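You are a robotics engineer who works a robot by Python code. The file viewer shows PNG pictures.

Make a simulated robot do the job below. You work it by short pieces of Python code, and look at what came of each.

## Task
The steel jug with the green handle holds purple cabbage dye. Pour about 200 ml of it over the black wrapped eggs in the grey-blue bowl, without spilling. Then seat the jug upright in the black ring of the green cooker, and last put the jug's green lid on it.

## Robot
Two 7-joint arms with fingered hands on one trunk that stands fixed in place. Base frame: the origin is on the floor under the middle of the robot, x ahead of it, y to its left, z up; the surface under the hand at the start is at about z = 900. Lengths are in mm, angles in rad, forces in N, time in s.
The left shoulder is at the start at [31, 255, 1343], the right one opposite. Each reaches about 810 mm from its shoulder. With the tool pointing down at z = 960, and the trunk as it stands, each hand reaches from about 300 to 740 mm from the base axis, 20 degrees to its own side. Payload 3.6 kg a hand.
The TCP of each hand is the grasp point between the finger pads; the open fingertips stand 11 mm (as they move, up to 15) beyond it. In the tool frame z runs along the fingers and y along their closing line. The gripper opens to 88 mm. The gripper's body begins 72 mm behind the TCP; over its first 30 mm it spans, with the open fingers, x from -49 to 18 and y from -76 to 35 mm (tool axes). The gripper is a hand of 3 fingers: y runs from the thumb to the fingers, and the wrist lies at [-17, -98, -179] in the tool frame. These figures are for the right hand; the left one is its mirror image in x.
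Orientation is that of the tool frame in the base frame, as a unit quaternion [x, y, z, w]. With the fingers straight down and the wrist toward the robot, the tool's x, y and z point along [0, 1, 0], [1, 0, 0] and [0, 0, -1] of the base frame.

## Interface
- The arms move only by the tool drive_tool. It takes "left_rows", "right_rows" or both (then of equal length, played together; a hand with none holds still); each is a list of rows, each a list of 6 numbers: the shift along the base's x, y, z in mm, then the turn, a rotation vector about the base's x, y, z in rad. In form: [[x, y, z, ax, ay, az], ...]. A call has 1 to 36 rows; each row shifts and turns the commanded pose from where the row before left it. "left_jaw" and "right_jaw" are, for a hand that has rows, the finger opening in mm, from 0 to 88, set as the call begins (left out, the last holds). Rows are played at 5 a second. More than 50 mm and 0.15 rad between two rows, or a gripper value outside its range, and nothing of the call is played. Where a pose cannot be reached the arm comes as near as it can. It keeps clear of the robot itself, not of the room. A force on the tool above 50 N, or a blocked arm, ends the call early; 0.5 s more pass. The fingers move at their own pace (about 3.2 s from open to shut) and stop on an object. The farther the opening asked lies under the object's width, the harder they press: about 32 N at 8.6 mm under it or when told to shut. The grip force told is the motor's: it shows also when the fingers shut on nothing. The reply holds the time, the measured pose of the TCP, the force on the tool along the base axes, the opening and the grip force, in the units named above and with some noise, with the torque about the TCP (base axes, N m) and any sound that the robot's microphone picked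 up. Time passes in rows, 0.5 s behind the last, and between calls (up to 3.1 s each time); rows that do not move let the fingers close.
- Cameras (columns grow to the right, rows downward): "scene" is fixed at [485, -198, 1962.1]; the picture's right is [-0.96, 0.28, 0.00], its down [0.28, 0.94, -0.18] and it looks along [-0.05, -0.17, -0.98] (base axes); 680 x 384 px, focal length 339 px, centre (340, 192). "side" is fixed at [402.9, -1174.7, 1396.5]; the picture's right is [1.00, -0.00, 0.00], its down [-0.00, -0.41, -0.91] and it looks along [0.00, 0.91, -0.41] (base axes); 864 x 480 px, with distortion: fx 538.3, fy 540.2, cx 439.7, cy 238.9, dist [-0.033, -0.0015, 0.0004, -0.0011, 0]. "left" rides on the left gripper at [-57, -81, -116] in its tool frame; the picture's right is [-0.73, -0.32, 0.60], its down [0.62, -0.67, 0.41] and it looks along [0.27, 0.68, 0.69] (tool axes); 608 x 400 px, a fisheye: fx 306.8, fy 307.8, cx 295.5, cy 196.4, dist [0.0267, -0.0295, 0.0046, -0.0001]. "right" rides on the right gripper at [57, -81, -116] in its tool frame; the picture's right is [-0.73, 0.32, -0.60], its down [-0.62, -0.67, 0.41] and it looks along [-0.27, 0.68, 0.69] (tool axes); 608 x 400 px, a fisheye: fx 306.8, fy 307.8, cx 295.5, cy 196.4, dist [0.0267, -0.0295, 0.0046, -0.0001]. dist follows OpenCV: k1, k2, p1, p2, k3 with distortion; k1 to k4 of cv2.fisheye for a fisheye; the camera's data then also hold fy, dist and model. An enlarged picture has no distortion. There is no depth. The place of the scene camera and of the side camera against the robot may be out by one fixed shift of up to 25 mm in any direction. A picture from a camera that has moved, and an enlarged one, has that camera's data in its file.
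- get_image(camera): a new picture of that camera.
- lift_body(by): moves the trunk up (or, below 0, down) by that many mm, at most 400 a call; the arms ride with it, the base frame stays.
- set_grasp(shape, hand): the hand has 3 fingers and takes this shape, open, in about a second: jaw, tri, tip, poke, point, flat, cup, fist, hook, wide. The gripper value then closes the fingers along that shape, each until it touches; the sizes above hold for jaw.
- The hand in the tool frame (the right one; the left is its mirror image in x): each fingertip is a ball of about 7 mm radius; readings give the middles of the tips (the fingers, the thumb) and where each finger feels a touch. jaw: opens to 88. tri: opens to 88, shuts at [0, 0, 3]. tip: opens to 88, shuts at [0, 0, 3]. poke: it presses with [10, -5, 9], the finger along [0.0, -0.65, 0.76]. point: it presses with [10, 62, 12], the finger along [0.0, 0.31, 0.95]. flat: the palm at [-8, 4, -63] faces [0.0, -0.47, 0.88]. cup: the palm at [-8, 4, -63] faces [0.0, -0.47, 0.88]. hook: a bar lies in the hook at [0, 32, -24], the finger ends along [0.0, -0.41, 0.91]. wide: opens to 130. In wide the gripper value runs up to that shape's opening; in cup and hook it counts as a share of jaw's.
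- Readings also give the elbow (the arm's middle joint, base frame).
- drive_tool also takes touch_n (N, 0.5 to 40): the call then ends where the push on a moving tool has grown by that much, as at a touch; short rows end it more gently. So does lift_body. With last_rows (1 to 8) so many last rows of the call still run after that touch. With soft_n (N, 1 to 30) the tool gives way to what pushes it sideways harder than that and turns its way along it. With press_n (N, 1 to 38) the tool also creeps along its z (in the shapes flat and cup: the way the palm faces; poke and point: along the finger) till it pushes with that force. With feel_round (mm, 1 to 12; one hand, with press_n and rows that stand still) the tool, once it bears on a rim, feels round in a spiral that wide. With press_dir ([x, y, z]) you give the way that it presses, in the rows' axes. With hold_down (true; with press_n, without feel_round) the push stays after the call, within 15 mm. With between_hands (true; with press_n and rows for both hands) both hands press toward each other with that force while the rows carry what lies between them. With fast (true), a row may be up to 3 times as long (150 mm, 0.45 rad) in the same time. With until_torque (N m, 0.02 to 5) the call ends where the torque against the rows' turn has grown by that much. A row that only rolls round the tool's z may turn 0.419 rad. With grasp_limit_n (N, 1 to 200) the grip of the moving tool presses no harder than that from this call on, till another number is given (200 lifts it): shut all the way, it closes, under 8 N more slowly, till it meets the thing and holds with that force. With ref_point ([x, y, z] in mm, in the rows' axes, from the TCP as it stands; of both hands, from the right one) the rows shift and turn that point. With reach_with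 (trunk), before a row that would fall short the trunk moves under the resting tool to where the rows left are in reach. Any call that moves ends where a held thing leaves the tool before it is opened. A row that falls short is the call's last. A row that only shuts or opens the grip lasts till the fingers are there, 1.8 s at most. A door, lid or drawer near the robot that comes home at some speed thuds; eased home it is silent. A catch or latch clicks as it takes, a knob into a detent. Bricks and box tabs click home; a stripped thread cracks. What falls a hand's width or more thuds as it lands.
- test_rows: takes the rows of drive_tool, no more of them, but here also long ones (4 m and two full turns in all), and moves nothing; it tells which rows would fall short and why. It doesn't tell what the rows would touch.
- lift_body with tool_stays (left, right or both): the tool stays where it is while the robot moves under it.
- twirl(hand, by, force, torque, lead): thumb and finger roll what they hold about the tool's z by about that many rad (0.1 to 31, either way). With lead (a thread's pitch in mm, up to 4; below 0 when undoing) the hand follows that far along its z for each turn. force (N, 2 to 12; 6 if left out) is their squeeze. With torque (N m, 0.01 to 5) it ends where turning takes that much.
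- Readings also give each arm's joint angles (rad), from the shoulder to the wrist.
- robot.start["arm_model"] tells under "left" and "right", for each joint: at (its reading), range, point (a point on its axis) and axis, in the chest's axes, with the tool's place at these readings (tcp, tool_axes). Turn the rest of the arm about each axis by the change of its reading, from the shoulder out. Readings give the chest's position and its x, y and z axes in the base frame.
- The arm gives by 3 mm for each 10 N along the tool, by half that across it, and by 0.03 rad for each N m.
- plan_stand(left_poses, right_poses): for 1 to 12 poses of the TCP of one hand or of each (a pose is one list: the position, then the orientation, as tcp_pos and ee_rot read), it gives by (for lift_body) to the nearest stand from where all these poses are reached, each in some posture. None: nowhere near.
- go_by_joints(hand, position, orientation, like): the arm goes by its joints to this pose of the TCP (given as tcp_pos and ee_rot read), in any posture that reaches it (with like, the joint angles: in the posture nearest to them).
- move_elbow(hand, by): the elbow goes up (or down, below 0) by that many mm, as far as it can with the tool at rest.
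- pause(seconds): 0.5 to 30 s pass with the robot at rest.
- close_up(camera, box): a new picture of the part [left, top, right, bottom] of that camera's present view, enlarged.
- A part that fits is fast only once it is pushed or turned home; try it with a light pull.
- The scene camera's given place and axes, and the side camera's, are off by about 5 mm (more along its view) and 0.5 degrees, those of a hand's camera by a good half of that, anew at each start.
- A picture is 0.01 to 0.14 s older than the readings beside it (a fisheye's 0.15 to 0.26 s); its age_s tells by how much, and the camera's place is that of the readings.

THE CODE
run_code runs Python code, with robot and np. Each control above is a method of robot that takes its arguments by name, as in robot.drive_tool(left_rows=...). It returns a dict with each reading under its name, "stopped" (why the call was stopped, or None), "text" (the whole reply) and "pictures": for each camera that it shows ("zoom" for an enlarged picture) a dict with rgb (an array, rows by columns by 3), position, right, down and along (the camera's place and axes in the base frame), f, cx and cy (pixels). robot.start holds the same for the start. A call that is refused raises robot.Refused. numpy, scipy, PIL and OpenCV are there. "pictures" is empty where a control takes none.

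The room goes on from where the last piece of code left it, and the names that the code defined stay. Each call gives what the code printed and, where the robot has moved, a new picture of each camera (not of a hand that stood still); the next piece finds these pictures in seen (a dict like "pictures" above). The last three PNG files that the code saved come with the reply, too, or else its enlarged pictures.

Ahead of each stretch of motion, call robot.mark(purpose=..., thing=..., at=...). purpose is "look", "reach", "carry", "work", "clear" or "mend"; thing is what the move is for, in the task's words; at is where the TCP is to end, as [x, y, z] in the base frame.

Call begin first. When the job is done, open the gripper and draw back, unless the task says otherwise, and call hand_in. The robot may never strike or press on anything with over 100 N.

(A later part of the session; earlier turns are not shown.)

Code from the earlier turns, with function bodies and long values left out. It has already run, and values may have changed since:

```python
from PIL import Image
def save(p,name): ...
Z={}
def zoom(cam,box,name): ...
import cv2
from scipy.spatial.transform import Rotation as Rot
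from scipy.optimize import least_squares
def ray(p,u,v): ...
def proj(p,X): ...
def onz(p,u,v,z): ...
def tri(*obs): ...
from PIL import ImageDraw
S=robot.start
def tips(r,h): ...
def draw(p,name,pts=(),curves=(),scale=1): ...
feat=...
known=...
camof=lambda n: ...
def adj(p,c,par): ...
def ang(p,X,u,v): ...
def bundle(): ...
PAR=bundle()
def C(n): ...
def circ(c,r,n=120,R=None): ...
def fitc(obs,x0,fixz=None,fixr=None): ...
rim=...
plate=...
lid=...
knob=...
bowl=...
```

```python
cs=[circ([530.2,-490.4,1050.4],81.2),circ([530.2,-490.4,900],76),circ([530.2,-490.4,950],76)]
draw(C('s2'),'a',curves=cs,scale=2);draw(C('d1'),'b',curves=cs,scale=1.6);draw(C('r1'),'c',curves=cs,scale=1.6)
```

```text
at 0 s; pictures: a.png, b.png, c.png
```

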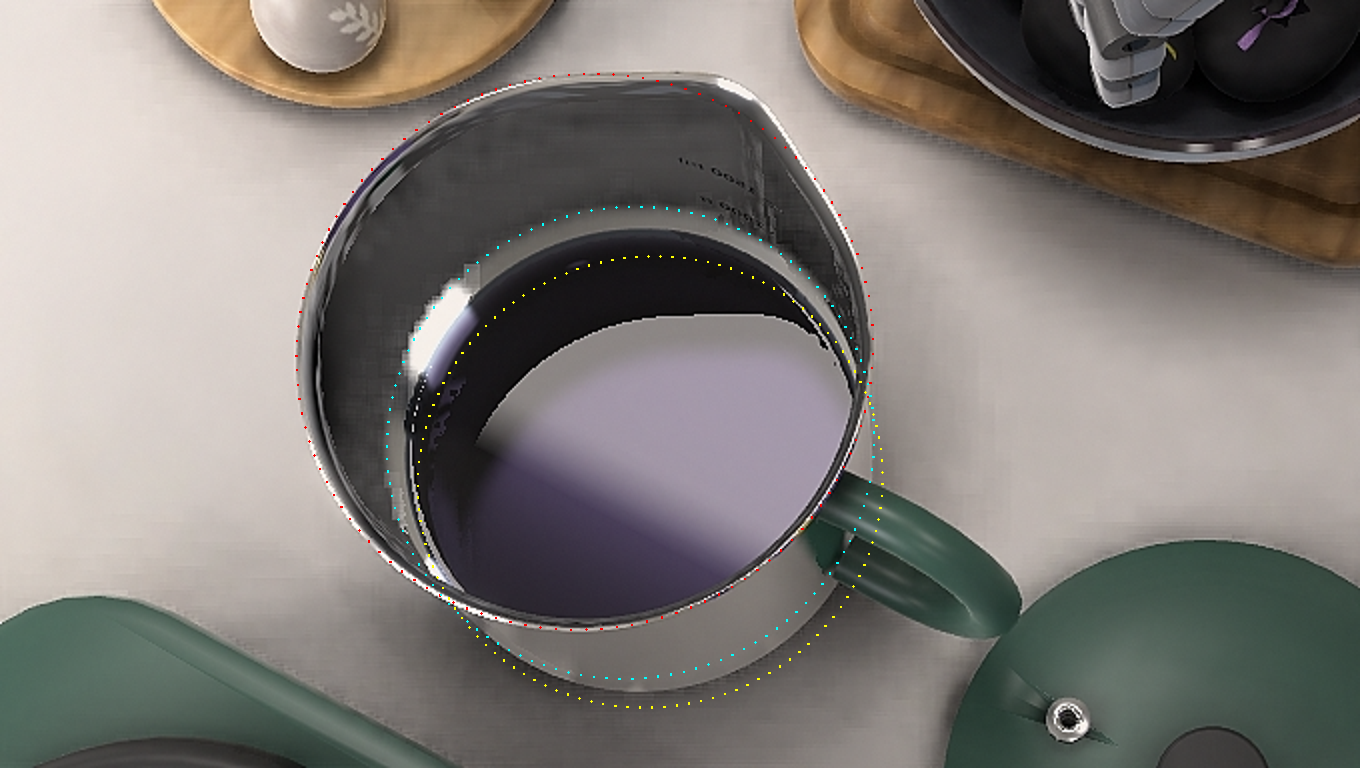

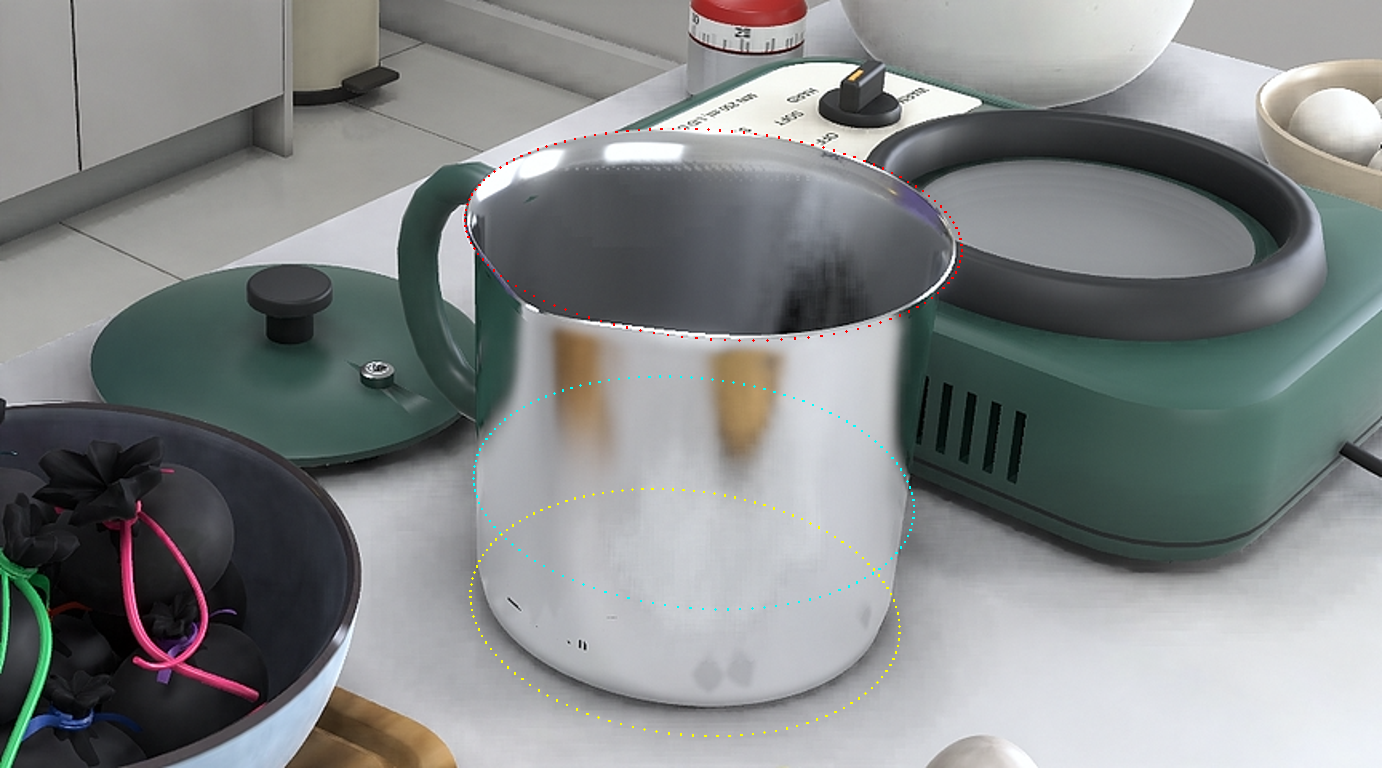

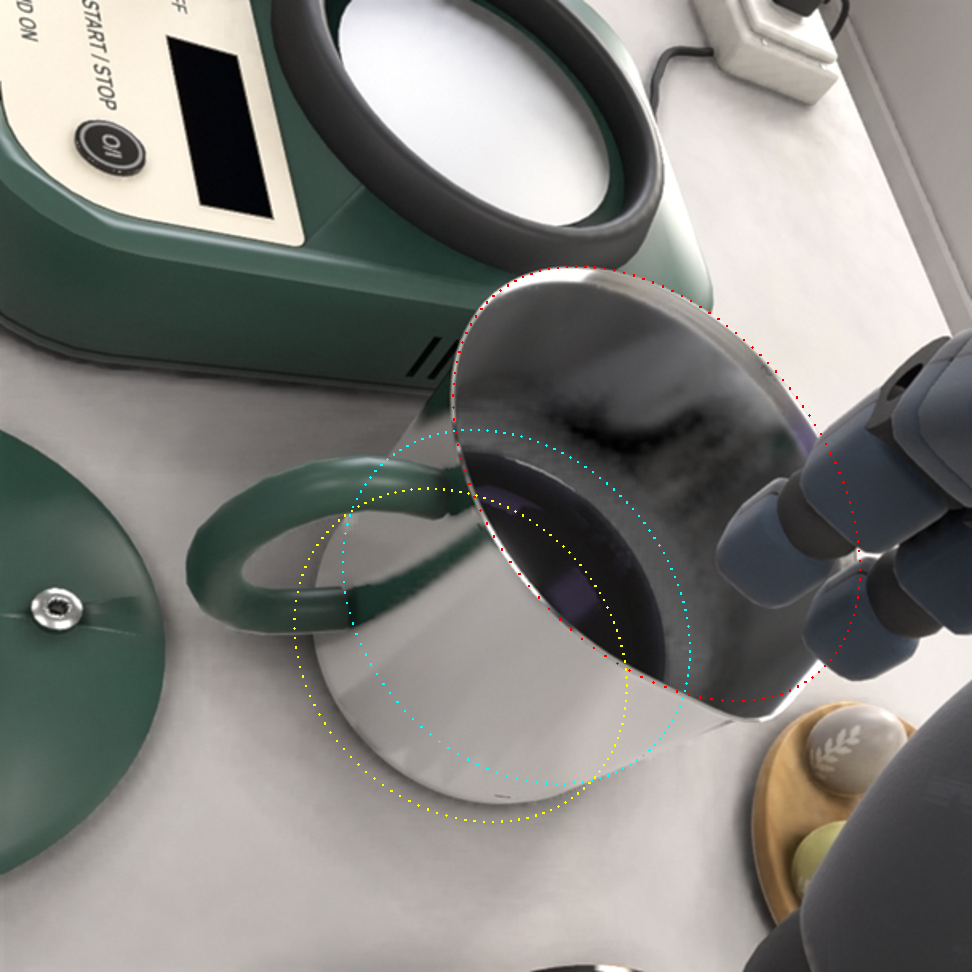

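```python
liq=fitc([(C('s3'),[(280,190),(200,203),(130,242),(360,202),(420,236),(470,292),(52,360)]),(C('r1'),[(x/1.6,y/1.6) for x,y in [(470,452),(520,460),(570,486),(620,537),(652,600),(665,660)]])],[530,-490,940,72]);print('liq',liq)
for rr in (70,72,74): print(fitc([(C('s3'),[(280,190),(200,203),(130,242),(360,202),(420,236),(470,292),(52,360)]),(C('r1'),[(x/1.6,y/1.6) for x,y in [(470,452),(520,460),(570,486),(620,537),(652,600),(665,660)]])],[530,-490,940,72],fixr=rr))
def rect(p,O,e1,e2,r1,r2,s=4):
    a=np.arange(r1[0],r1[1],1/s); b=np.arange(r2[1],r2[0],-1/s)
    A,B=np.meshgrid(a,b); X=np.array(O)+A.reshape(-1,1)*np.array(e1)+B.reshape(-1,1)*np.array(e2)
    q=proj(p,X).astype('float32')
    im=cv2.remap(np.asarray(p['rgb']).astype('uint8'),q[:,0].reshape(A.shape),q[:,1].reshape(A.shape),cv2.INTER_CUBIC)
    im=Image.fromarray(im); d=ImageDraw.Draw(im)
    st=10 if s>=3 else 20
    for x in range(int(np.ceil(r1[0]/st))*st,int(r1[1]),st):
        for y in range(int(np.ceil(r2[0]/st))*st,int(r2[1])+1,st):
            u,v=(x-r1[0])*s,(r2[1]-y)*s; d.ellipse([u-1,v-1,u+1,v+1],fill='red')
        d.text(((x-r1[0])*s,0),str(x),fill='yellow')
    for y in range(int(np.ceil(r2[0]/st))*st,int(r2[1]),st): d.text((0,(r2[1]-y)*s-5),str(y),fill='yellow')
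    return im
def hcat(ims,name):
    W=sum(i.width for i in ims);H=max(i.height for i in ims);o=Image.new('RGB',(W,H));x=0
    for i in ims:o.paste(i,(x,0));x+=i.width
    o.save(name+'.png')
J=np.array([530.,-490.4,0]); ah=np.radians(134); eh=np.array([np.cos(ah),np.sin(ah),0])
zoom('side',[450,225,520,305],'d7'); zoom('right',[150,140,240,220],'r4'); zoom('scene',[300,155,345,195],'s7')
hcat([rect(C(n),J,eh,[0,0,1],(50,150),(920,1070),5) for n in ['d7','r4','s7']],'a')
hcat([rect(C('s1'),[0,0,1050],[1,0,0],[0,1,0],(410,630),(-590,-360),4)],'b')
```

```text
liq (array([ 529.5, -489.5,  936.1,   73.9]), array([ 0.2,  0.5,  0.3,  0.7,  0. , -0.8, -0.4, -0.3,  0.8,  0.8, -0.3, -1.3, -0.2]))
(array([ 528. , -490.9,  942.6,   70. ]), array([ 0.2,  0.7,  1.1,  0.8,  0.6,  0.6,  2.3,  1.4,  1.3,  0.4, -1.4, -2.6, -1.2,  0.5]))
(array([ 528.7, -490.2,  939.3,   72. ]), array([ 0.2,  0.6,  0.7,  0.7,  0.3, -0.1,  0.9,  0.5,  1. ,  0.6, -0.9, -2. , -0.7,  0.2]))
(array([ 529.5, -489.5,  936. ,   74. ]), array([ 0.2,  0.5,  0.3,  0.7,  0. , -0.8, -0.4, -0.3,  0.8,  0.8, -0.3, -1.3, -0.2, -0. ]))
d7 (480, 864, 3) {'position': array([  402.9, -1174.7,  1396.5]), 'right': array([ 1.   , -0.001,  0.   ]), 'down': array([-0.   , -0.405, -0.914]), 'along': array([ 0.001,  0.914, -0.405]), 'f': 3236.3, 'cx': 159.3, 'cy': 83.4, 'age_s': 0.074}
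r4 (608, 608, 3) {'position': array([ 247.9, -426.1, 1299.9]), 'right': array([ 0.32 , -0.735,  0.598]), 'down': array([-0.665, -0.624, -0.411]), 'along': array([ 0.675, -0.266, -0.688]), 'f': 1819.4, 'cx': 940.3, 'cy': 410.3, 'age_s': 0.235}
s7 (384, 680, 3) {'position': array([ 485. , -198. , 1962.1]), 'right': array([-0.959,  0.284,  0.   ]), 'down': array([ 0.28 ,  0.944, -0.177]), 'along': array([-0.05 , -0.17 , -0.984]), 'f': 3254.1, 'cx': 508.0, 'cy': 355.2, 'age_s': 0.099}
at 0 s; pictures: s7.png, a.png, b.png
```

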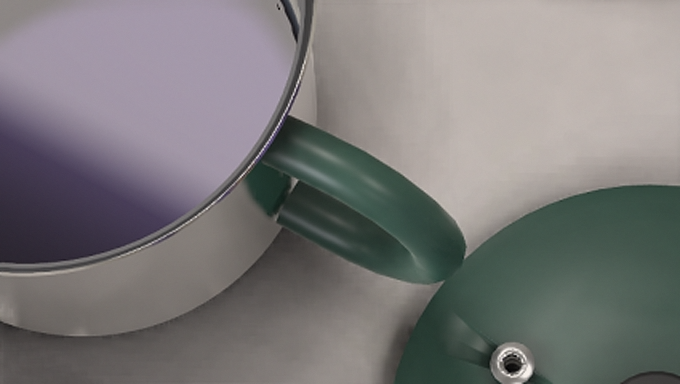

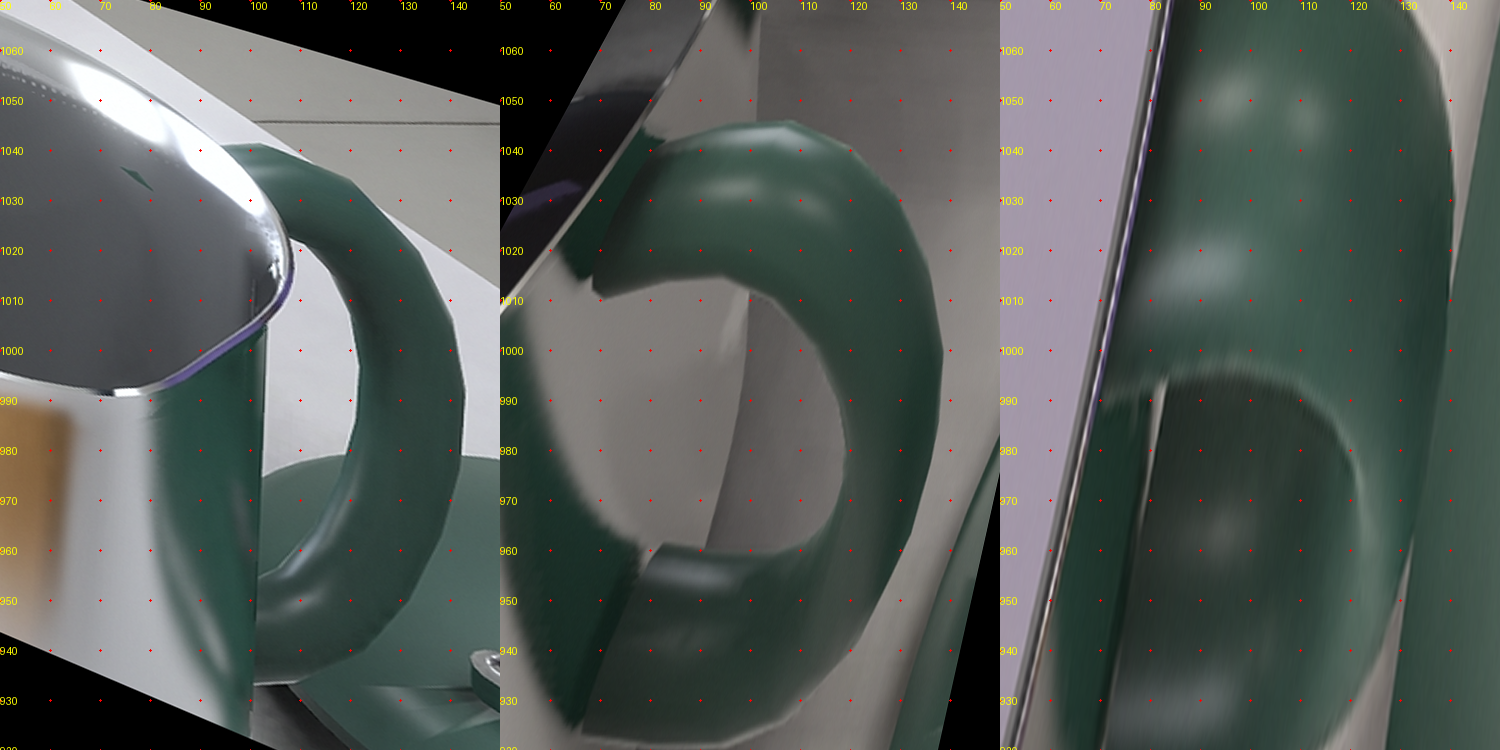

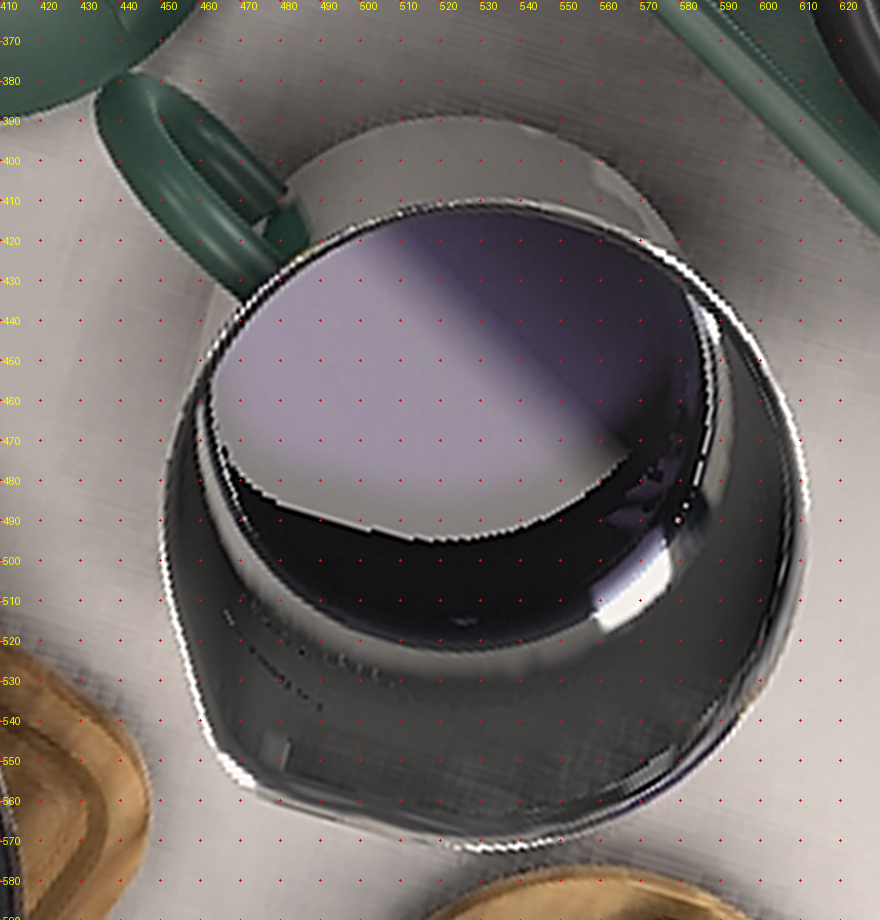

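```python
zoom('side',[270,0,470,180],'d8'); zoom('scene',[320,20,460,140],'s8')
T=np.array(S['right_tcp_pos'])
hcat([rect(C('d8'),T+[0,-10,0],[1,0,0],[0,0,1],(-130,80),(-20,200),4),rect(C('d8'),T+[0,0,0],[1,0,0],[0,0,1],(-90,10),(-20,200),4)],'a')
```

```text
d8 (480, 864, 3) {'position': array([  402.9, -1174.7,  1396.5]), 'right': array([ 1.   , -0.001,  0.   ]), 'down': array([-0.   , -0.405, -0.914]), 'along': array([ 0.001,  0.914, -0.405]), 'f': 1421.7, 'cx': 617.5, 'cy': 634.9, 'age_s': 0.074}
s8 (384, 680, 3) {'position': array([ 485. , -198. , 1962.1]), 'right': array([-0.959,  0.284,  0.   ]), 'down': array([ 0.28 ,  0.944, -0.177]), 'along': array([-0.05 , -0.17 , -0.984]), 'f': 1084.7, 'cx': 180.0, 'cy': 550.4, 'age_s': 0.099}
at 0 s; pictures: d8.png, s8.png, a.png
```

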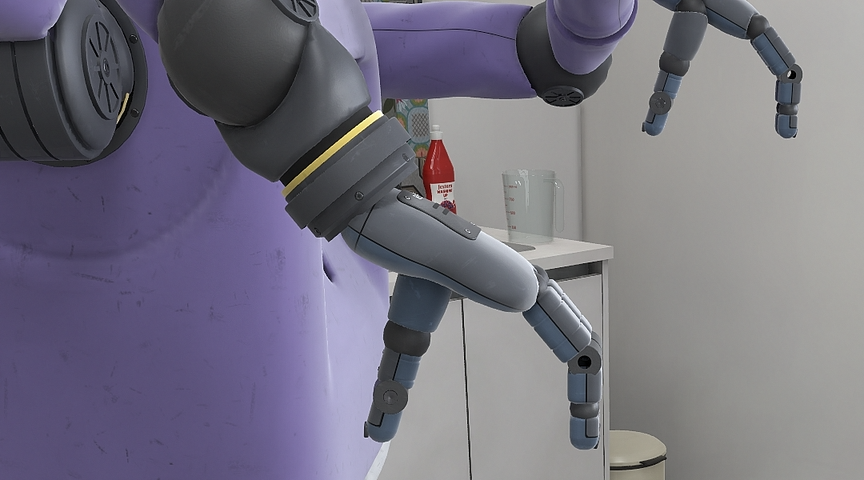

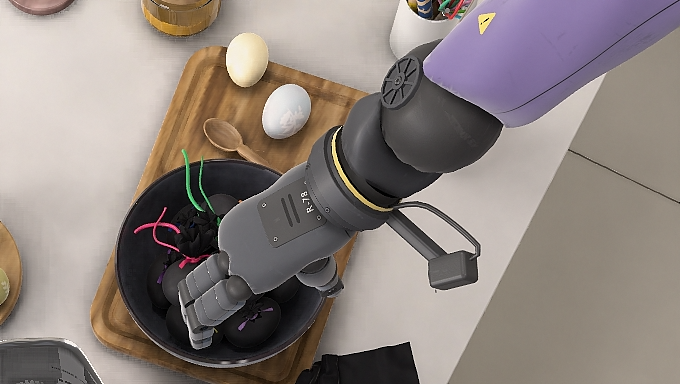

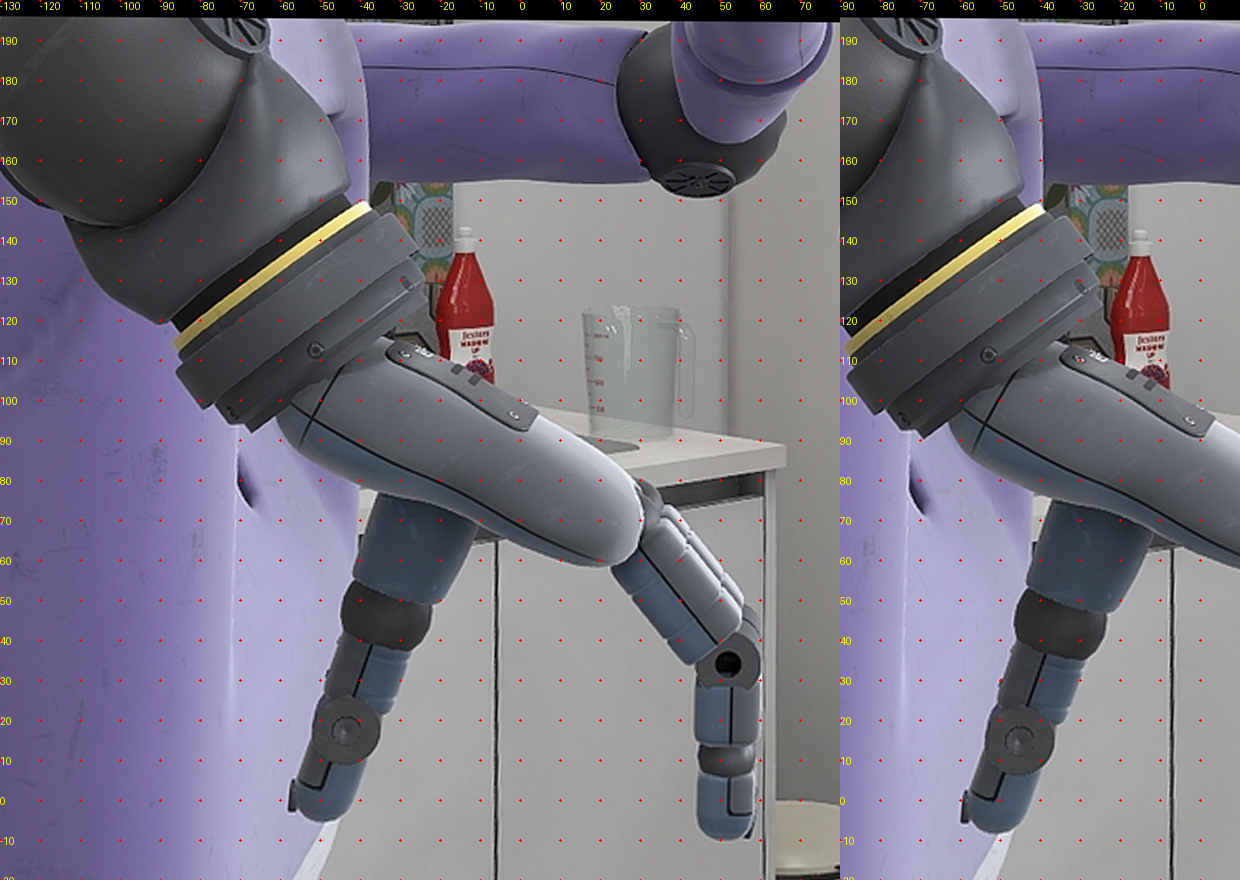

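```python
def frame(y,z):
    y=np.array(y,float);z=np.array(z,float);z/=np.linalg.norm(z);y-=z*(y@z);y/=np.linalg.norm(y)
    return Rot.from_matrix(np.c_[np.cross(y,z),y,z])
def e(a): return np.array([np.cos(np.radians(a)),np.sin(np.radians(a)),0])
UP=np.array([0,0,1.])
def rimpose(c,zrim,psi,tilt=12,depth=50):
    t=np.radians(tilt); z=-UP*np.cos(t)-e(psi)*np.sin(t)
    return np.array([c[0],c[1],zrim-depth])+74.5*e(psi),frame(e(psi),z)
def P7(p,R): return list(map(float,np.r_[p,R.as_quat()]))
for name,(p,R) in {'pick':rimpose([530,-490],1050,44),'seat44':rimpose([711,-344],1126,44),'seat0':rimpose([711,-344],1126,0),'seat90':rimpose([711,-344],1126,90),'seat44hi':rimpose([711,-344],1166,44),'lid':(np.array([711,-344,1160.]),frame(e(0),-UP)),'lidpick':(np.array([388,-335,945.]),frame(e(0),-UP))}.items():
    r=robot.plan_stand(right_poses=[P7(p,R)]); print(name,p,r['text'])
```

```text
pick [ 583.591 -438.248 1000.   ] by: -300.0
seat44 [ 764.591 -292.248 1076.   ] by: None
seat0 [ 785.5 -344.  1076. ] by: None
seat90 [ 711.  -269.5 1076. ] by: None
seat44hi [ 764.591 -292.248 1116.   ] by: None
lid [ 711. -344. 1160.] by: None
lidpick [ 388. -335.  945.] by: 0.0
at 0 s; pictures: scene, side
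```

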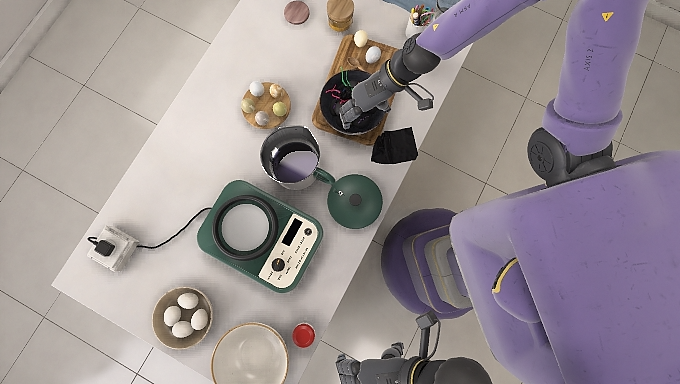

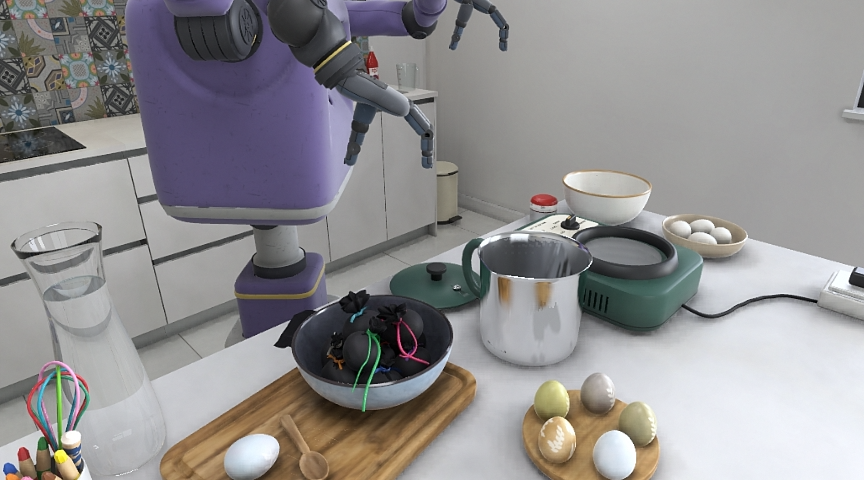

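```python
AM=S['arm_model']['right']
Q0=np.array(AM['at']);PT=np.array(AM['point']);AX=np.array(AM['axis']);AX/=np.linalg.norm(AX,axis=1)[:,None];RG=np.array(AM['range'])
def chest(r): return np.array(r['chest position']),np.array(r['chest axes']).T
def fk(q,ch):
    R=np.eye(3);t=np.zeros(3);js=[]
    for i in range(7):
        js.append(R@PT[i]+t)
        Ri=Rot.from_rotvec(AX[i]*(q[i]-Q0[i])).as_matrix(); t=t+R@(PT[i]-Ri@PT[i]); R=R@Ri
    p=R@np.array(AM['tcp'])+t; M=R@np.array(AM['tool_axes']).T
    return ch[1]@p+ch[0],Rot.from_matrix(ch[1]@M),np.array(js)@ch[1].T+ch[0]
CH=chest(S); print(fk(Q0,CH)[0],fk(Q0,CH)[1].as_quat(),fk(Q0,CH)[2])
def ik(p,R,q0,ch,w=0.5):
    def res(q):
        a,b,_=fk(q,ch); return np.r_[a-p,200*(b*R.inv()).as_rotvec(),w*(q-q0)]
    s=least_squares(res,np.clip(q0,RG[:,0]+.031,RG[:,1]-.031),bounds=(RG[:,0]+.03,RG[:,1]-.03)); return s.x,np.linalg.norm(s.fun[:6])
def pinch(c,zrim,psi,tilt=21,depth=50):
    t=np.radians(tilt); z=-UP*np.cos(t)-e(psi)*np.sin(t)
    return np.array([c[0],c[1],zrim-depth])+74.5*e(psi),frame(-e(psi),z)
def rows_between(poses):
    return [list(map(float,np.r_[b[0]-a[0],(b[1]*a[1].inv()).as_rotvec()])) for a,b in zip(poses[:-1],poses[1:])]
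cur=(np.array(S['right_tcp_pos']),Rot.from_quat(S['right_ee_rot']))
for psi in (44,54,60,66,72,78,84):
    g=pinch([530,-490],1050,psi)
    print(psi,robot.plan_stand(right_poses=[P7(*g)])['text'],ik(*g,Q0,CH))
    print(robot.test_rows(right_rows=rows_between([cur,(g[0]+[0,0,90],g[1]),g]))['text'])
```

```text
[ 326.191 -481.686 1185.248] [0.707 0.707 0.    0.   ] [[  31.585 -186.305 1343.067]
 [  31.574 -254.405 1343.085]
 [  30.269 -308.596 1419.391]
 [  48.59  -451.399 1586.135]
 [ 114.804 -482.339 1522.971]
 [ 228.149 -498.377 1364.063]
 [ 261.336 -498.332 1320.143]]
44 by: -400.0 (array([-1.122,  2.536,  0.444,  1.395,  1.792, -1.284,  2.803]), np.float64(154.8500204802694))
right hand would fall short: row 1, 2 (row 1: joint 1, 2 at its end (1 is at the shoulder); short by 86.0 mm and 0.733 rad; the last pose is in reach with the trunk moved by -250.0 mm; with reach_with the robot looks for a place from which the rows are in reach)
right fingertips at the last pose, as now bent (base frame): [[554.0, -478.0, 1015.0], [540.0, -463.0, 1015.0], [616.0, -404.0, 980.0]]
54 by: -400.0 (array([-1.122,  2.536,  0.455,  1.46 ,  1.667, -1.276,  2.755]), np.float64(141.59701706480772))
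right hand would fall short: row 1, 2 (row 1: joint 1, 2 at its end (1 is at the shoulder); short by 75.0 mm and 0.611 rad; the last pose is in reach with the trunk moved by -150.0 mm; with reach_with the robot looks for a place from which the rows are in reach)
right fingertips at the last pose, as now bent (base frame): [[552.0, -473.0, 1015.0], [536.0, -462.0, 1015.0], [600.0, -390.0, 980.0]]
60 by: -400.0 (array([-1.122,  2.536,  0.457,  1.5  ,  1.593, -1.269,  2.729]), np.float64(133.047718893241))
right hand would fall short: row 1, 2 (row 1: joint 1, 2 at its end (1 is at the shoulder); short by 68.0 mm and 0.524 rad; the last pose is in reach with the trunk moved by -200.0 mm; with reach_with the robot looks for a place from which the rows are in reach)
right fingertips at the last pose, as now bent (base frame): [[550.0, -471.0, 1015.0], [533.0, -461.0, 1015.0], [590.0, -383.0, 980.0]]
66 by: -400.0 (array([-1.122,  2.536,  0.456,  1.54 ,  1.52 , -1.262,  2.706]), np.float64(124.119802898571))
right hand would fall short: row 1, 2 (row 1: joint 1, 2 at its end (1 is at the shoulder); short by 60.0 mm and 0.471 rad; the last pose is in reach with the trunk moved by -150.0 mm; with reach_with the robot looks for a place from which the rows are in reach)
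right fingertips at the last pose, as now bent (base frame): [[548.0, -469.0, 1015.0], [530.0, -461.0, 1015.0], [578.0, -377.0, 980.0]]
72 by: -300.0 (array([-1.122,  2.536,  0.452,  1.58 ,  1.446, -1.253,  2.687]), np.float64(114.87409175398354))
right hand would fall short: row 1, 2 (row 1: joint 1, 2 at its end (1 is at the shoulder); short by 52.0 mm and 0.401 rad; another posture of the arm reaches the last pose; with reach_with the robot looks for a place from which the rows are in reach)
right fingertips at the last pose, as now bent (base frame): [[546.0, -467.0, 1015.0], [527.0, -461.0, 1015.0], [566.0, -373.0, 980.0]]
78 by: -200.0 (array([-1.122,  2.536,  0.444,  1.621,  1.372, -1.243,  2.67 ]), np.float64(105.37530379151498))
right hand would fall short: row 1, 2 (row 1: joint 1, 2 at its end (1 is at the shoulder); short by 44.0 mm and 0.332 rad; another posture of the arm reaches the last pose; with reach_with the robot looks for a place from which the rows are in reach)
right fingertips at the last pose, as now bent (base frame): [[544.0, -465.0, 1015.0], [524.0, -461.0, 1015.0], [554.0, -369.0, 980.0]]
84 by: -200.0 (array([-1.122,  2.536,  0.433,  1.661,  1.296, -1.233,  2.656]), np.float64(95.69268348680801))
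right hand would fall short: row 1, 2 (row 1: joint 1, 2 at its end (1 is at the shoulder); short by 35.0 mm and 0.244 rad; another posture of the arm reaches the last pose; with reach_with the robot looks for a place from which the rows are in reach)
right fingertips at the last pose, as now bent (base frame): [[541.0, -464.0, 1015.0], [521.0, -462.0, 1015.0], [541.0, -367.0, 980.0]]
at 0 s; pictures: scene, side
```

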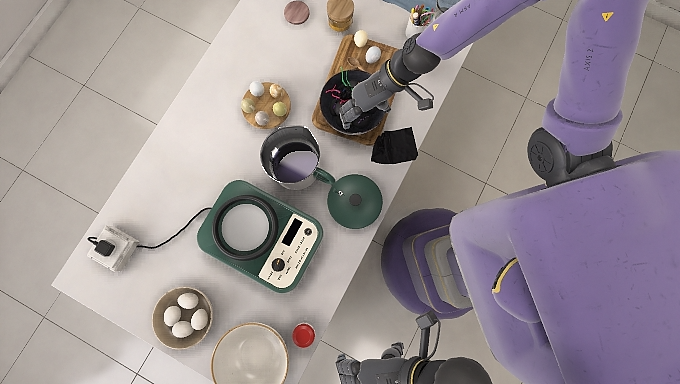

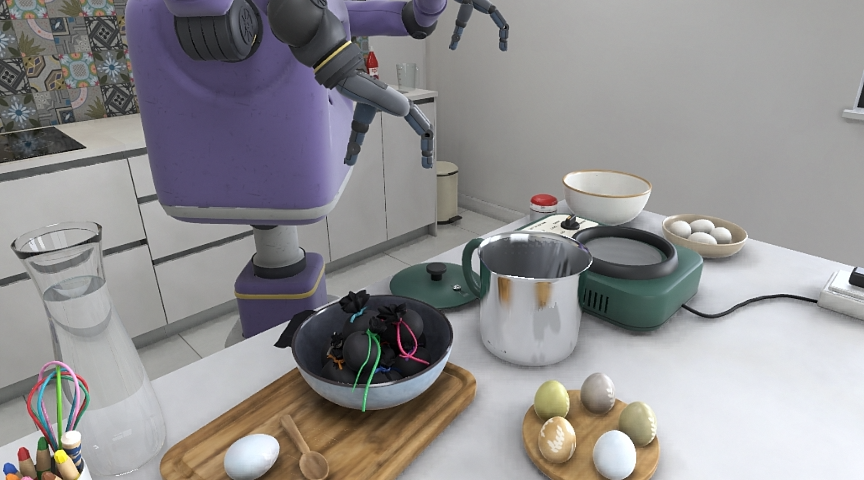

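```python
import time
def rodr(a,t):
    K=np.array([[0,-a[2],a[1]],[a[2],0,-a[0]],[-a[1],a[0],0]]); return np.eye(3)+np.sin(t)*K+(1-np.cos(t))*K@K
TCP0=np.array(AM['tcp']);TA=Rot.from_matrix(np.array(AM['tool_axes']).T).as_matrix()
def fk(q,ch):
    R=np.eye(3);t=np.zeros(3);js=[]
    for i in range(7):
        js.append(R@PT[i]+t)
        Ri=rodr(AX[i],q[i]-Q0[i]); t=t+R@(PT[i]-Ri@PT[i]); R=R@Ri
    return ch[1]@(R@TCP0+t)+ch[0],Rot.from_matrix(ch[1]@R@TA),np.array(js)@ch[1].T+ch[0]
rng=np.random.default_rng(0)
def allik(p,R,ch,n=40):
    out=[]
    for i in range(n):
        q,err=ik(p,R,rng.uniform(RG[:,0],RG[:,1]),ch,w=0.05)
        if err<0.5: out.append(q)
    return out
g=pinch([530,-490],1050,60); tgt=(np.array([470,-450,1160.]),g[1])
t0=time.time()
sols=allik(*tgt,CH,70)
res=[]
for q in sols:
    P=[fk(Q0+(q-Q0)*s,CH) for s in np.linspace(0,1,21)]
    X=np.array([a[0] for a in P]); L=np.linalg.norm(np.diff(X,axis=0),axis=1).sum(); A=sum((b[1]*a[1].inv()).magnitude() for a,b in zip(P[:-1],P[1:]))
    res.append((L,A,q,X[:,2].min(),P[-1][2][3]))
for r in sorted(res,key=lambda r:r[0]): print(round(r[0]),round(r[1],2),r[2].round(2),round(r[3]),r[4].round())
print(time.time()-t0)
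```

```text
523 4.61 [ 1.95  0.59 -2.38  1.34 -1.59  1.98 -0.52] 1002 [ 293. -411. 1415.]
523 4.61 [ 1.95  0.59 -2.38  1.34 -1.59  1.98 -0.52] 1002 [ 293. -411. 1415.]
532 4.61 [ 1.96  0.57 -2.42  1.34 -1.57  1.95 -0.52] 1000 [ 294. -408. 1420.]
632 2.92 [ 1.95  0.59 -2.38  1.34  1.55 -1.98  2.63] 943 [ 293. -411. 1415.]
632 2.92 [ 1.95  0.59 -2.38  1.34  1.55 -1.98  2.63] 943 [ 293. -411. 1415.]
632 2.92 [ 1.95  0.59 -2.38  1.34  1.55 -1.98  2.63] 943 [ 293. -411. 1415.]
632 2.92 [ 1.95  0.59 -2.38  1.34  1.55 -1.98  2.63] 943 [ 293. -411. 1415.]
632 2.92 [ 1.95  0.59 -2.38  1.34  1.55 -1.98  2.63] 943 [ 293. -411. 1415.]
632 2.92 [ 1.95  0.59 -2.38  1.34  1.55 -1.98  2.63] 943 [ 293. -411. 1415.]
632 2.92 [ 1.95  0.59 -2.38  1.34  1.55 -1.98  2.63] 943 [ 293. -411. 1415.]
663 3.05 [ 2.01  0.52 -2.54  1.34  1.66 -1.88  2.62] 928 [ 297. -395. 1433.]
663 3.05 [ 2.01  0.52 -2.54  1.34  1.66 -1.88  2.62] 928 [ 297. -395. 1433.]
663 3.05 [ 2.01  0.52 -2.54  1.34  1.66 -1.88  2.62] 928 [ 297. -395. 1433.]
688 3.19 [ 0.9  -0.12  0.35  1.34 -1.55 -1.98  1.15] 1160 [ 287. -226. 1164.]
688 3.19 [ 0.9  -0.12  0.35  1.34 -1.55 -1.98  1.15] 1160 [ 287. -226. 1164.]
688 3.19 [ 0.9  -0.12  0.35  1.34 -1.55 -1.98  1.15] 1160 [ 287. -226. 1164.]
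688 3.19 [ 0.9  -0.12  0.35  1.34 -1.55 -1.98  1.15] 1160 [ 287. -226. 1164.]
731 3.29 [ 0.92 -0.17  0.42  1.34 -1.62 -1.92  1.15] 1160 [ 289. -213. 1169.]
765 3.36 [ 0.94 -0.21  0.48  1.34 -1.67 -1.88  1.16] 1160 [ 290. -203. 1174.]
950 3.74 [ 1.05 -0.36  0.76  1.34 -1.9  -1.68  1.2 ] 1160 [ 297. -164. 1204.]
971 3.78 [ 1.06 -0.37  0.79  1.34 -1.92 -1.66  1.21] 1160 [ 298. -161. 1208.]
971 3.78 [ 1.06 -0.37  0.79  1.34 -1.92 -1.66  1.21] 1160 [ 298. -161. 1208.]
971 3.78 [ 1.06 -0.37  0.79  1.34 -1.92 -1.66  1.21] 1160 [ 298. -161. 1208.]
1034 5.65 [ 0.9  -0.12  0.35  1.34  1.59  1.98 -1.99] 1160 [ 287. -226. 1164.]
1034 5.65 [ 0.9  -0.12  0.35  1.34  1.59  1.98 -1.99] 1160 [ 287. -226. 1164.]
1034 5.65 [ 0.9  -0.12  0.35  1.34  1.59  1.98 -1.99] 1160 [ 287. -226. 1164.]
1034 5.65 [ 0.9  -0.12  0.35  1.34  1.59  1.98 -1.99] 1160 [ 287. -226. 1164.]
1213 5.9 [ 1.04 -0.35  0.75  1.34  1.25  1.69 -1.94] 1160 [ 297. -165. 1203.]
1227 5.92 [ 1.06 -0.37  0.78  1.34  1.23  1.67 -1.94] 1160 [ 298. -162. 1206.]
1234 5.92 [ 1.06 -0.37  0.79  1.34  1.22  1.66 -1.93] 1160 [ 298. -161. 1208.]
1234 5.92 [ 1.06 -0.37  0.79  1.34  1.22  1.66 -1.93] 1160 [ 298. -161. 1208.]
1234 5.92 [ 1.06 -0.37  0.79  1.34  1.22  1.66 -1.93] 1160 [ 298. -161. 1208.]
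1234 5.92 [ 1.06 -0.37  0.79  1.34  1.22  1.66 -1.93] 1160 [ 298. -161. 1208.]
1234 5.92 [ 1.06 -0.37  0.79  1.34  1.22  1.66 -1.93] 1160 [ 298. -161. 1208.]
2155 7.1 [ 1.93 -0.37  2.35  1.34 -0.09  1.17 -1.19] 1154 [ 320. -160. 1422.]
2155 7.1 [ 1.93 -0.37  2.35  1.34 -0.09  1.17 -1.19] 1154 [ 320. -160. 1422.]
2155 7.1 [ 1.93 -0.37  2.35  1.34 -0.09  1.17 -1.19] 1154 [ 320. -160. 1422.]
2155 7.1 [ 1.93 -0.37  2.35  1.34 -0.09  1.17 -1.19] 1154 [ 320. -160. 1422.]
2258 7.27 [ 2.01 -0.28  2.54  1.34 -0.29  1.19 -1.06] 1144 [ 320. -184. 1444.]
6.979595422744751
at 0 s; pictures: none, as the robot has not moved
```

```python
import re
def probe(p,R):
    t=robot.test_rows(right_rows=rows_between([cur,(p,R)]))['text'].split('\n')[0]
    m=re.search(r'trunk moved by (-?[\d.]+)',t)
    return m.group(1) if m else ('other posture' if 'another posture' in t else t[-150:])
Rd=frame(e(0),-UP)
for wz in (1150,1280):
    for wx in (620,650,680,700,720,740,770,800):
        p=np.array([wx+98,-255+17,wz-179.]); print(wz,wx,probe(p,Rd),robot.plan_stand(right_poses=[P7(p,Rd)])['text'])
for psi in (-40,-7,44,80):
  for tilt in (12,0):
    print(psi,tilt,probe(*rimpose([711,-344],1150,psi,tilt)))
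```

```text
1150 620 -50.0 by: -400.0
1150 650 -250.0 by: -400.0
1150 680 -200.0 by: -400.0
1150 700 -300.0 by: None
1150 720 -400.0 by: None
1150 740  268.0 mm and 0.0 rad; no clear posture reaches the last pose from here; with reach_with the robot looks for a place from which the rows are in reach) by: None
1150 770  294.0 mm and 0.0 rad; no clear posture reaches the last pose from here; with reach_with the robot looks for a place from which the rows are in reach) by: None
1150 800  319.0 mm and 0.0 rad; no clear posture reaches the last pose from here; with reach_with the robot looks for a place from which the rows are in reach) by: None
1280 620 other posture by: -200.0
1280 650 -100.0 by: None
1280 680  159.0 mm and 0.0 rad; no clear posture reaches the last pose from here; with reach_with the robot looks for a place from which the rows are in reach) by: None
1280 700  177.0 mm and 0.0 rad; no clear posture reaches the last pose from here; with reach_with the robot looks for a place from which the rows are in reach) by: None
1280 720  196.0 mm and 0.0 rad; no clear posture reaches the last pose from here; with reach_with the robot looks for a place from which the rows are in reach) by: None
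1280 740  214.0 mm and 0.0 rad; no clear posture reaches the last pose from here; with reach_with the robot looks for a place from which the rows are in reach) by: None
1280 770  242.0 mm and 0.0 rad; no clear posture reaches the last pose from here; with reach_with the robot looks for a place from which the rows are in reach) by: None
1280 800  270.0 mm and 0.0 rad; no clear posture reaches the last pose from here; with reach_with the robot looks for a place from which the rows are in reach) by: None
-40 12 41.0 mm and 0.209 rad; no clear posture reaches the last pose from here; with reach_with the robot looks for a place from which the rows are in reach)
-40 0 27.0 mm and 0.192 rad; no clear posture reaches the last pose from here; with reach_with the robot looks for a place from which the rows are in reach)
-7 12 25.0 mm and 0.157 rad; no clear posture reaches the last pose from here; with reach_with the robot looks for a place from which the rows are in reach)
-7 0 39.0 mm and 0.035 rad; no clear posture reaches the last pose from here; with reach_with the robot looks for a place from which the rows are in reach)
44 12 62.0 mm and 0.262 rad; no clear posture reaches the last pose from here; with reach_with the robot looks for a place from which the rows are in reach)
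44 0 48.0 mm and 0.227 rad; no clear posture reaches the last pose from here; with reach_with the robot looks for a place from which the rows are in reach)
80 12 48.0 mm and 0.454 rad; no clear posture reaches the last pose from here; with reach_with the robot looks for a place from which the rows are in reach)
80 0 44.0 mm and 0.436 rad; no clear posture reaches the last pose from here; with reach_with the robot looks for a place from which the rows are in reach)
at 0 s; pictures: scene, side
```

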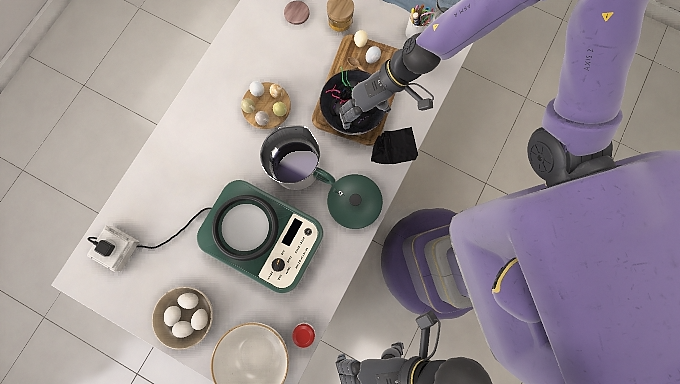

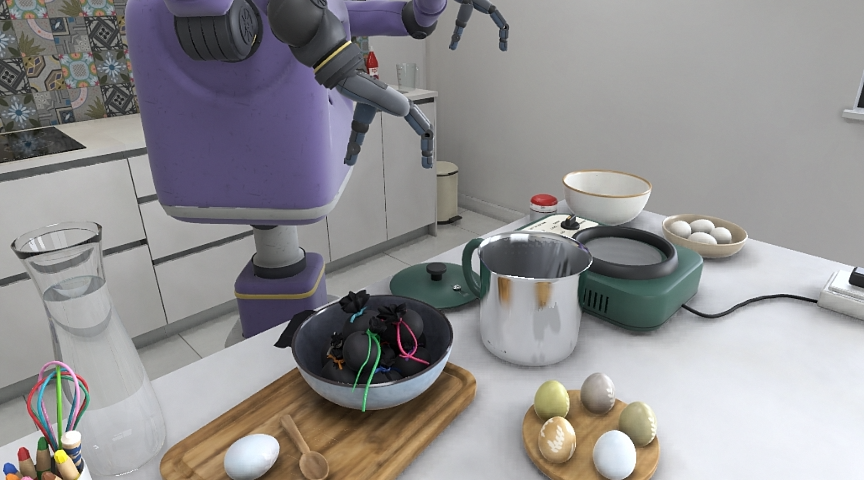

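```python
def chm(d):
    x=14.7+0.3*d; return np.array([x,-1.4,1342.8-d]),Rot.from_rotvec([0,x/490,0]).as_matrix()
B=np.array([311.7,-611.4,0])
for d in (150,200,250,300):
    ch=chm(d); print('--',d)
    for psi in (44,54,64):
        s=''
        for tilt in (-10,0,10,21):
            q,err=ik(*pinch([530,-490],1050,psi,tilt),np.array([-1,2.5,0.45,1.4,1.7,-1.3,2.7]),ch,w=0.1); s+=f' | {tilt}: {err:.0f} {q.round(1)}'
        print(psi,s)
ch=chm(250)
for psi in (44,70,100):
    q=np.array([-1,2.5,0.45,1.4,1.7,-1.3,2.7])
    for tilt in (0,-20,-45,-70):
        _,R=pinch([0,0],0,psi,tilt); p=B+161*e(psi)+[0,0,1184]
        q,err=ik(p,R,q,ch,w=0.3); print(psi,tilt,round(err),q.round(2),fk(q,ch)[2][[3,5]].round().tolist())
```

```text
-- 150
44  | -10: 1 [-1.1  2.5  0.8  1.   1.9 -1.7  2.6] | 0: 22 [-1.1  2.5  0.8  1.1  1.8 -1.8  2.7] | 10: 43 [-1.1  2.5  0.8  1.1  1.7 -1.8  2.7] | 21: 66 [-1.1  2.5  0.8  1.2  1.6 -1.9  2.7]
54  | -10: 0 [-1.   2.5  0.7  1.2  1.9 -1.6  2.5] | 0: 8 [-1.1  2.5  0.9  1.1  1.7 -1.8  2.6] | 10: 28 [-1.1  2.5  0.9  1.2  1.6 -1.8  2.6] | 21: 50 [-1.1  2.5  0.9  1.3  1.5 -1.9  2.6]
64  | -10: 0 [-0.9  2.5  0.6  1.3  1.9 -1.5  2.4] | 0: 0 [-1.1  2.5  0.8  1.3  1.7 -1.7  2.5] | 10: 12 [-1.1  2.5  0.9  1.3  1.5 -1.8  2.5] | 21: 33 [-1.1  2.5  0.9  1.4  1.4 -1.9  2.6]
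-- 200
44  | -10: 0 [-0.9  2.5  0.7  1.1  2.  -1.7  2.6] | 0: 4 [-1.1  2.5  1.   1.   1.7 -2.   2.6] | 10: 28 [-1.1  2.5  0.9  1.1  1.7 -2.   2.6] | 21: 55 [-1.1  2.5  0.9  1.2  1.6 -2.   2.7]
54  | -10: 0 [-0.8  2.5  0.6  1.2  2.  -1.6  2.5] | 0: 0 [-1.   2.5  0.8  1.2  1.7 -1.9  2.5] | 10: 13 [-1.1  2.5  0.9  1.2  1.6 -2.   2.6] | 21: 40 [-1.   2.5  0.9  1.3  1.5 -2.   2.6]
64  | -10: 0 [-0.8  2.5  0.6  1.4  1.9 -1.6  2.4] | 0: 0 [-0.9  2.5  0.7  1.3  1.8 -1.7  2.5] | 10: 0 [-1.   2.5  0.9  1.3  1.6 -2.   2.5] | 21: 23 [-1.   2.5  0.9  1.4  1.5 -2.   2.5]
-- 250
44  | -10: 0 [-0.8  2.5  0.6  1.1  2.  -1.8  2.6] | 0: 6 [-0.9  2.5  0.9  1.1  1.8 -2.   2.6] | 10: 30 [-0.9  2.5  0.8  1.2  1.8 -2.   2.6] | 21: 57 [-0.9  2.5  0.7  1.2  1.7 -2.   2.6]
54  | -10: 0 [-0.7  2.5  0.6  1.3  2.  -1.7  2.5] | 0: 0 [-0.8  2.5  0.8  1.2  1.8 -1.9  2.5] | 10: 16 [-0.8  2.5  0.8  1.3  1.7 -2.   2.6] | 21: 42 [-0.8  2.5  0.8  1.3  1.6 -2.   2.6]
64  | -10: 0 [-0.6  2.5  0.6  1.4  1.9 -1.7  2.4] | 0: 0 [-0.7  2.5  0.6  1.4  1.8 -1.8  2.5] | 10: 1 [-0.8  2.5  0.8  1.4  1.6 -2.   2.5] | 21: 26 [-0.8  2.5  0.8  1.5  1.6 -2.   2.5]
-- 300
44  | -10: 0 [-0.6  2.5  0.6  1.1  2.  -1.9  2.6] | 0: 12 [-0.7  2.5  0.7  1.1  1.9 -2.   2.6] | 10: 36 [-0.7  2.5  0.7  1.2  1.8 -2.   2.6] | 21: 63 [-0.7  2.5  0.6  1.3  1.8 -2.   2.6]
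54  | -10: 0 [-0.5  2.5  0.6  1.3  2.  -1.8  2.5] | 0: 0 [-0.7  2.5  0.7  1.2  1.9 -2.   2.5] | 10: 22 [-0.6  2.5  0.7  1.3  1.8 -2.   2.5] | 21: 48 [-0.6  2.5  0.7  1.4  1.7 -2.   2.5]
64  | -10: 0 [-0.5  2.5  0.6  1.4  1.9 -1.8  2.4] | 0: 0 [-0.5  2.5  0.6  1.4  1.9 -1.8  2.4] | 10: 7 [-0.6  2.5  0.7  1.4  1.7 -2.   2.4] | 21: 32 [-0.6  2.5  0.7  1.5  1.6 -2.   2.5]
44 0 15 [-0.01  2.54  0.16  1.48  2.08 -1.98  2.35] [[184.0, -428.0, 1340.0], [472.0, -422.0, 1359.0]]
44 -20 0 [ 0.09  2.41  0.19  1.43  2.19 -1.93  2.36] [[155.0, -459.0, 1323.0], [438.0, -466.0, 1386.0]]
44 -45 0 [ 0.34  2.16  0.16  1.5   2.26 -1.8   2.43] [[107.0, -511.0, 1271.0], [375.0, -527.0, 1380.0]]
44 -70 0 [ 0.79  1.94 -0.13  1.6   2.32 -1.62  2.45] [[68.0, -547.0, 1197.0], [319.0, -581.0, 1337.0]]
70 0 0 [ 0.29  2.45  0.22  1.87  1.99 -1.98  2.17] [[109.0, -447.0, 1338.0], [384.0, -362.0, 1363.0]]
70 -20 0 [ 0.39  2.29  0.2   1.77  2.12 -1.96  2.13] [[91.0, -485.0, 1302.0], [362.0, -426.0, 1386.0]]
70 -45 0 [ 0.56  2.06  0.14  1.67  2.27 -1.95  2.15] [[78.0, -528.0, 1241.0], [331.0, -508.0, 1380.0]]
70 -70 0 [ 0.92  1.91 -0.19  1.63  2.46 -1.85  2.14] [[62.0, -551.0, 1182.0], [305.0, -581.0, 1337.0]]
100 0 0 [ 0.82  2.28  0.12  2.2   1.9  -1.98  1.73] [[7.0, -489.0, 1274.0], [250.0, -359.0, 1363.0]]
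100 -20 0 [ 0.84  2.24  0.01  2.    2.1  -1.98  1.64] [[11.0, -499.0, 1261.0], [262.0, -426.0, 1386.0]]
100 -45 0 [ 0.84  2.21 -0.18  1.78  2.38 -1.98  1.53] [[17.0, -508.0, 1252.0], [277.0, -512.0, 1380.0]]
100 -70 0 [ 0.8   2.22 -0.41  1.63  2.71 -1.98  1.39] [[25.0, -510.0, 1252.0], [291.0, -588.0, 1337.0]]
at 0 s; pictures: none, as the robot has not moved
```

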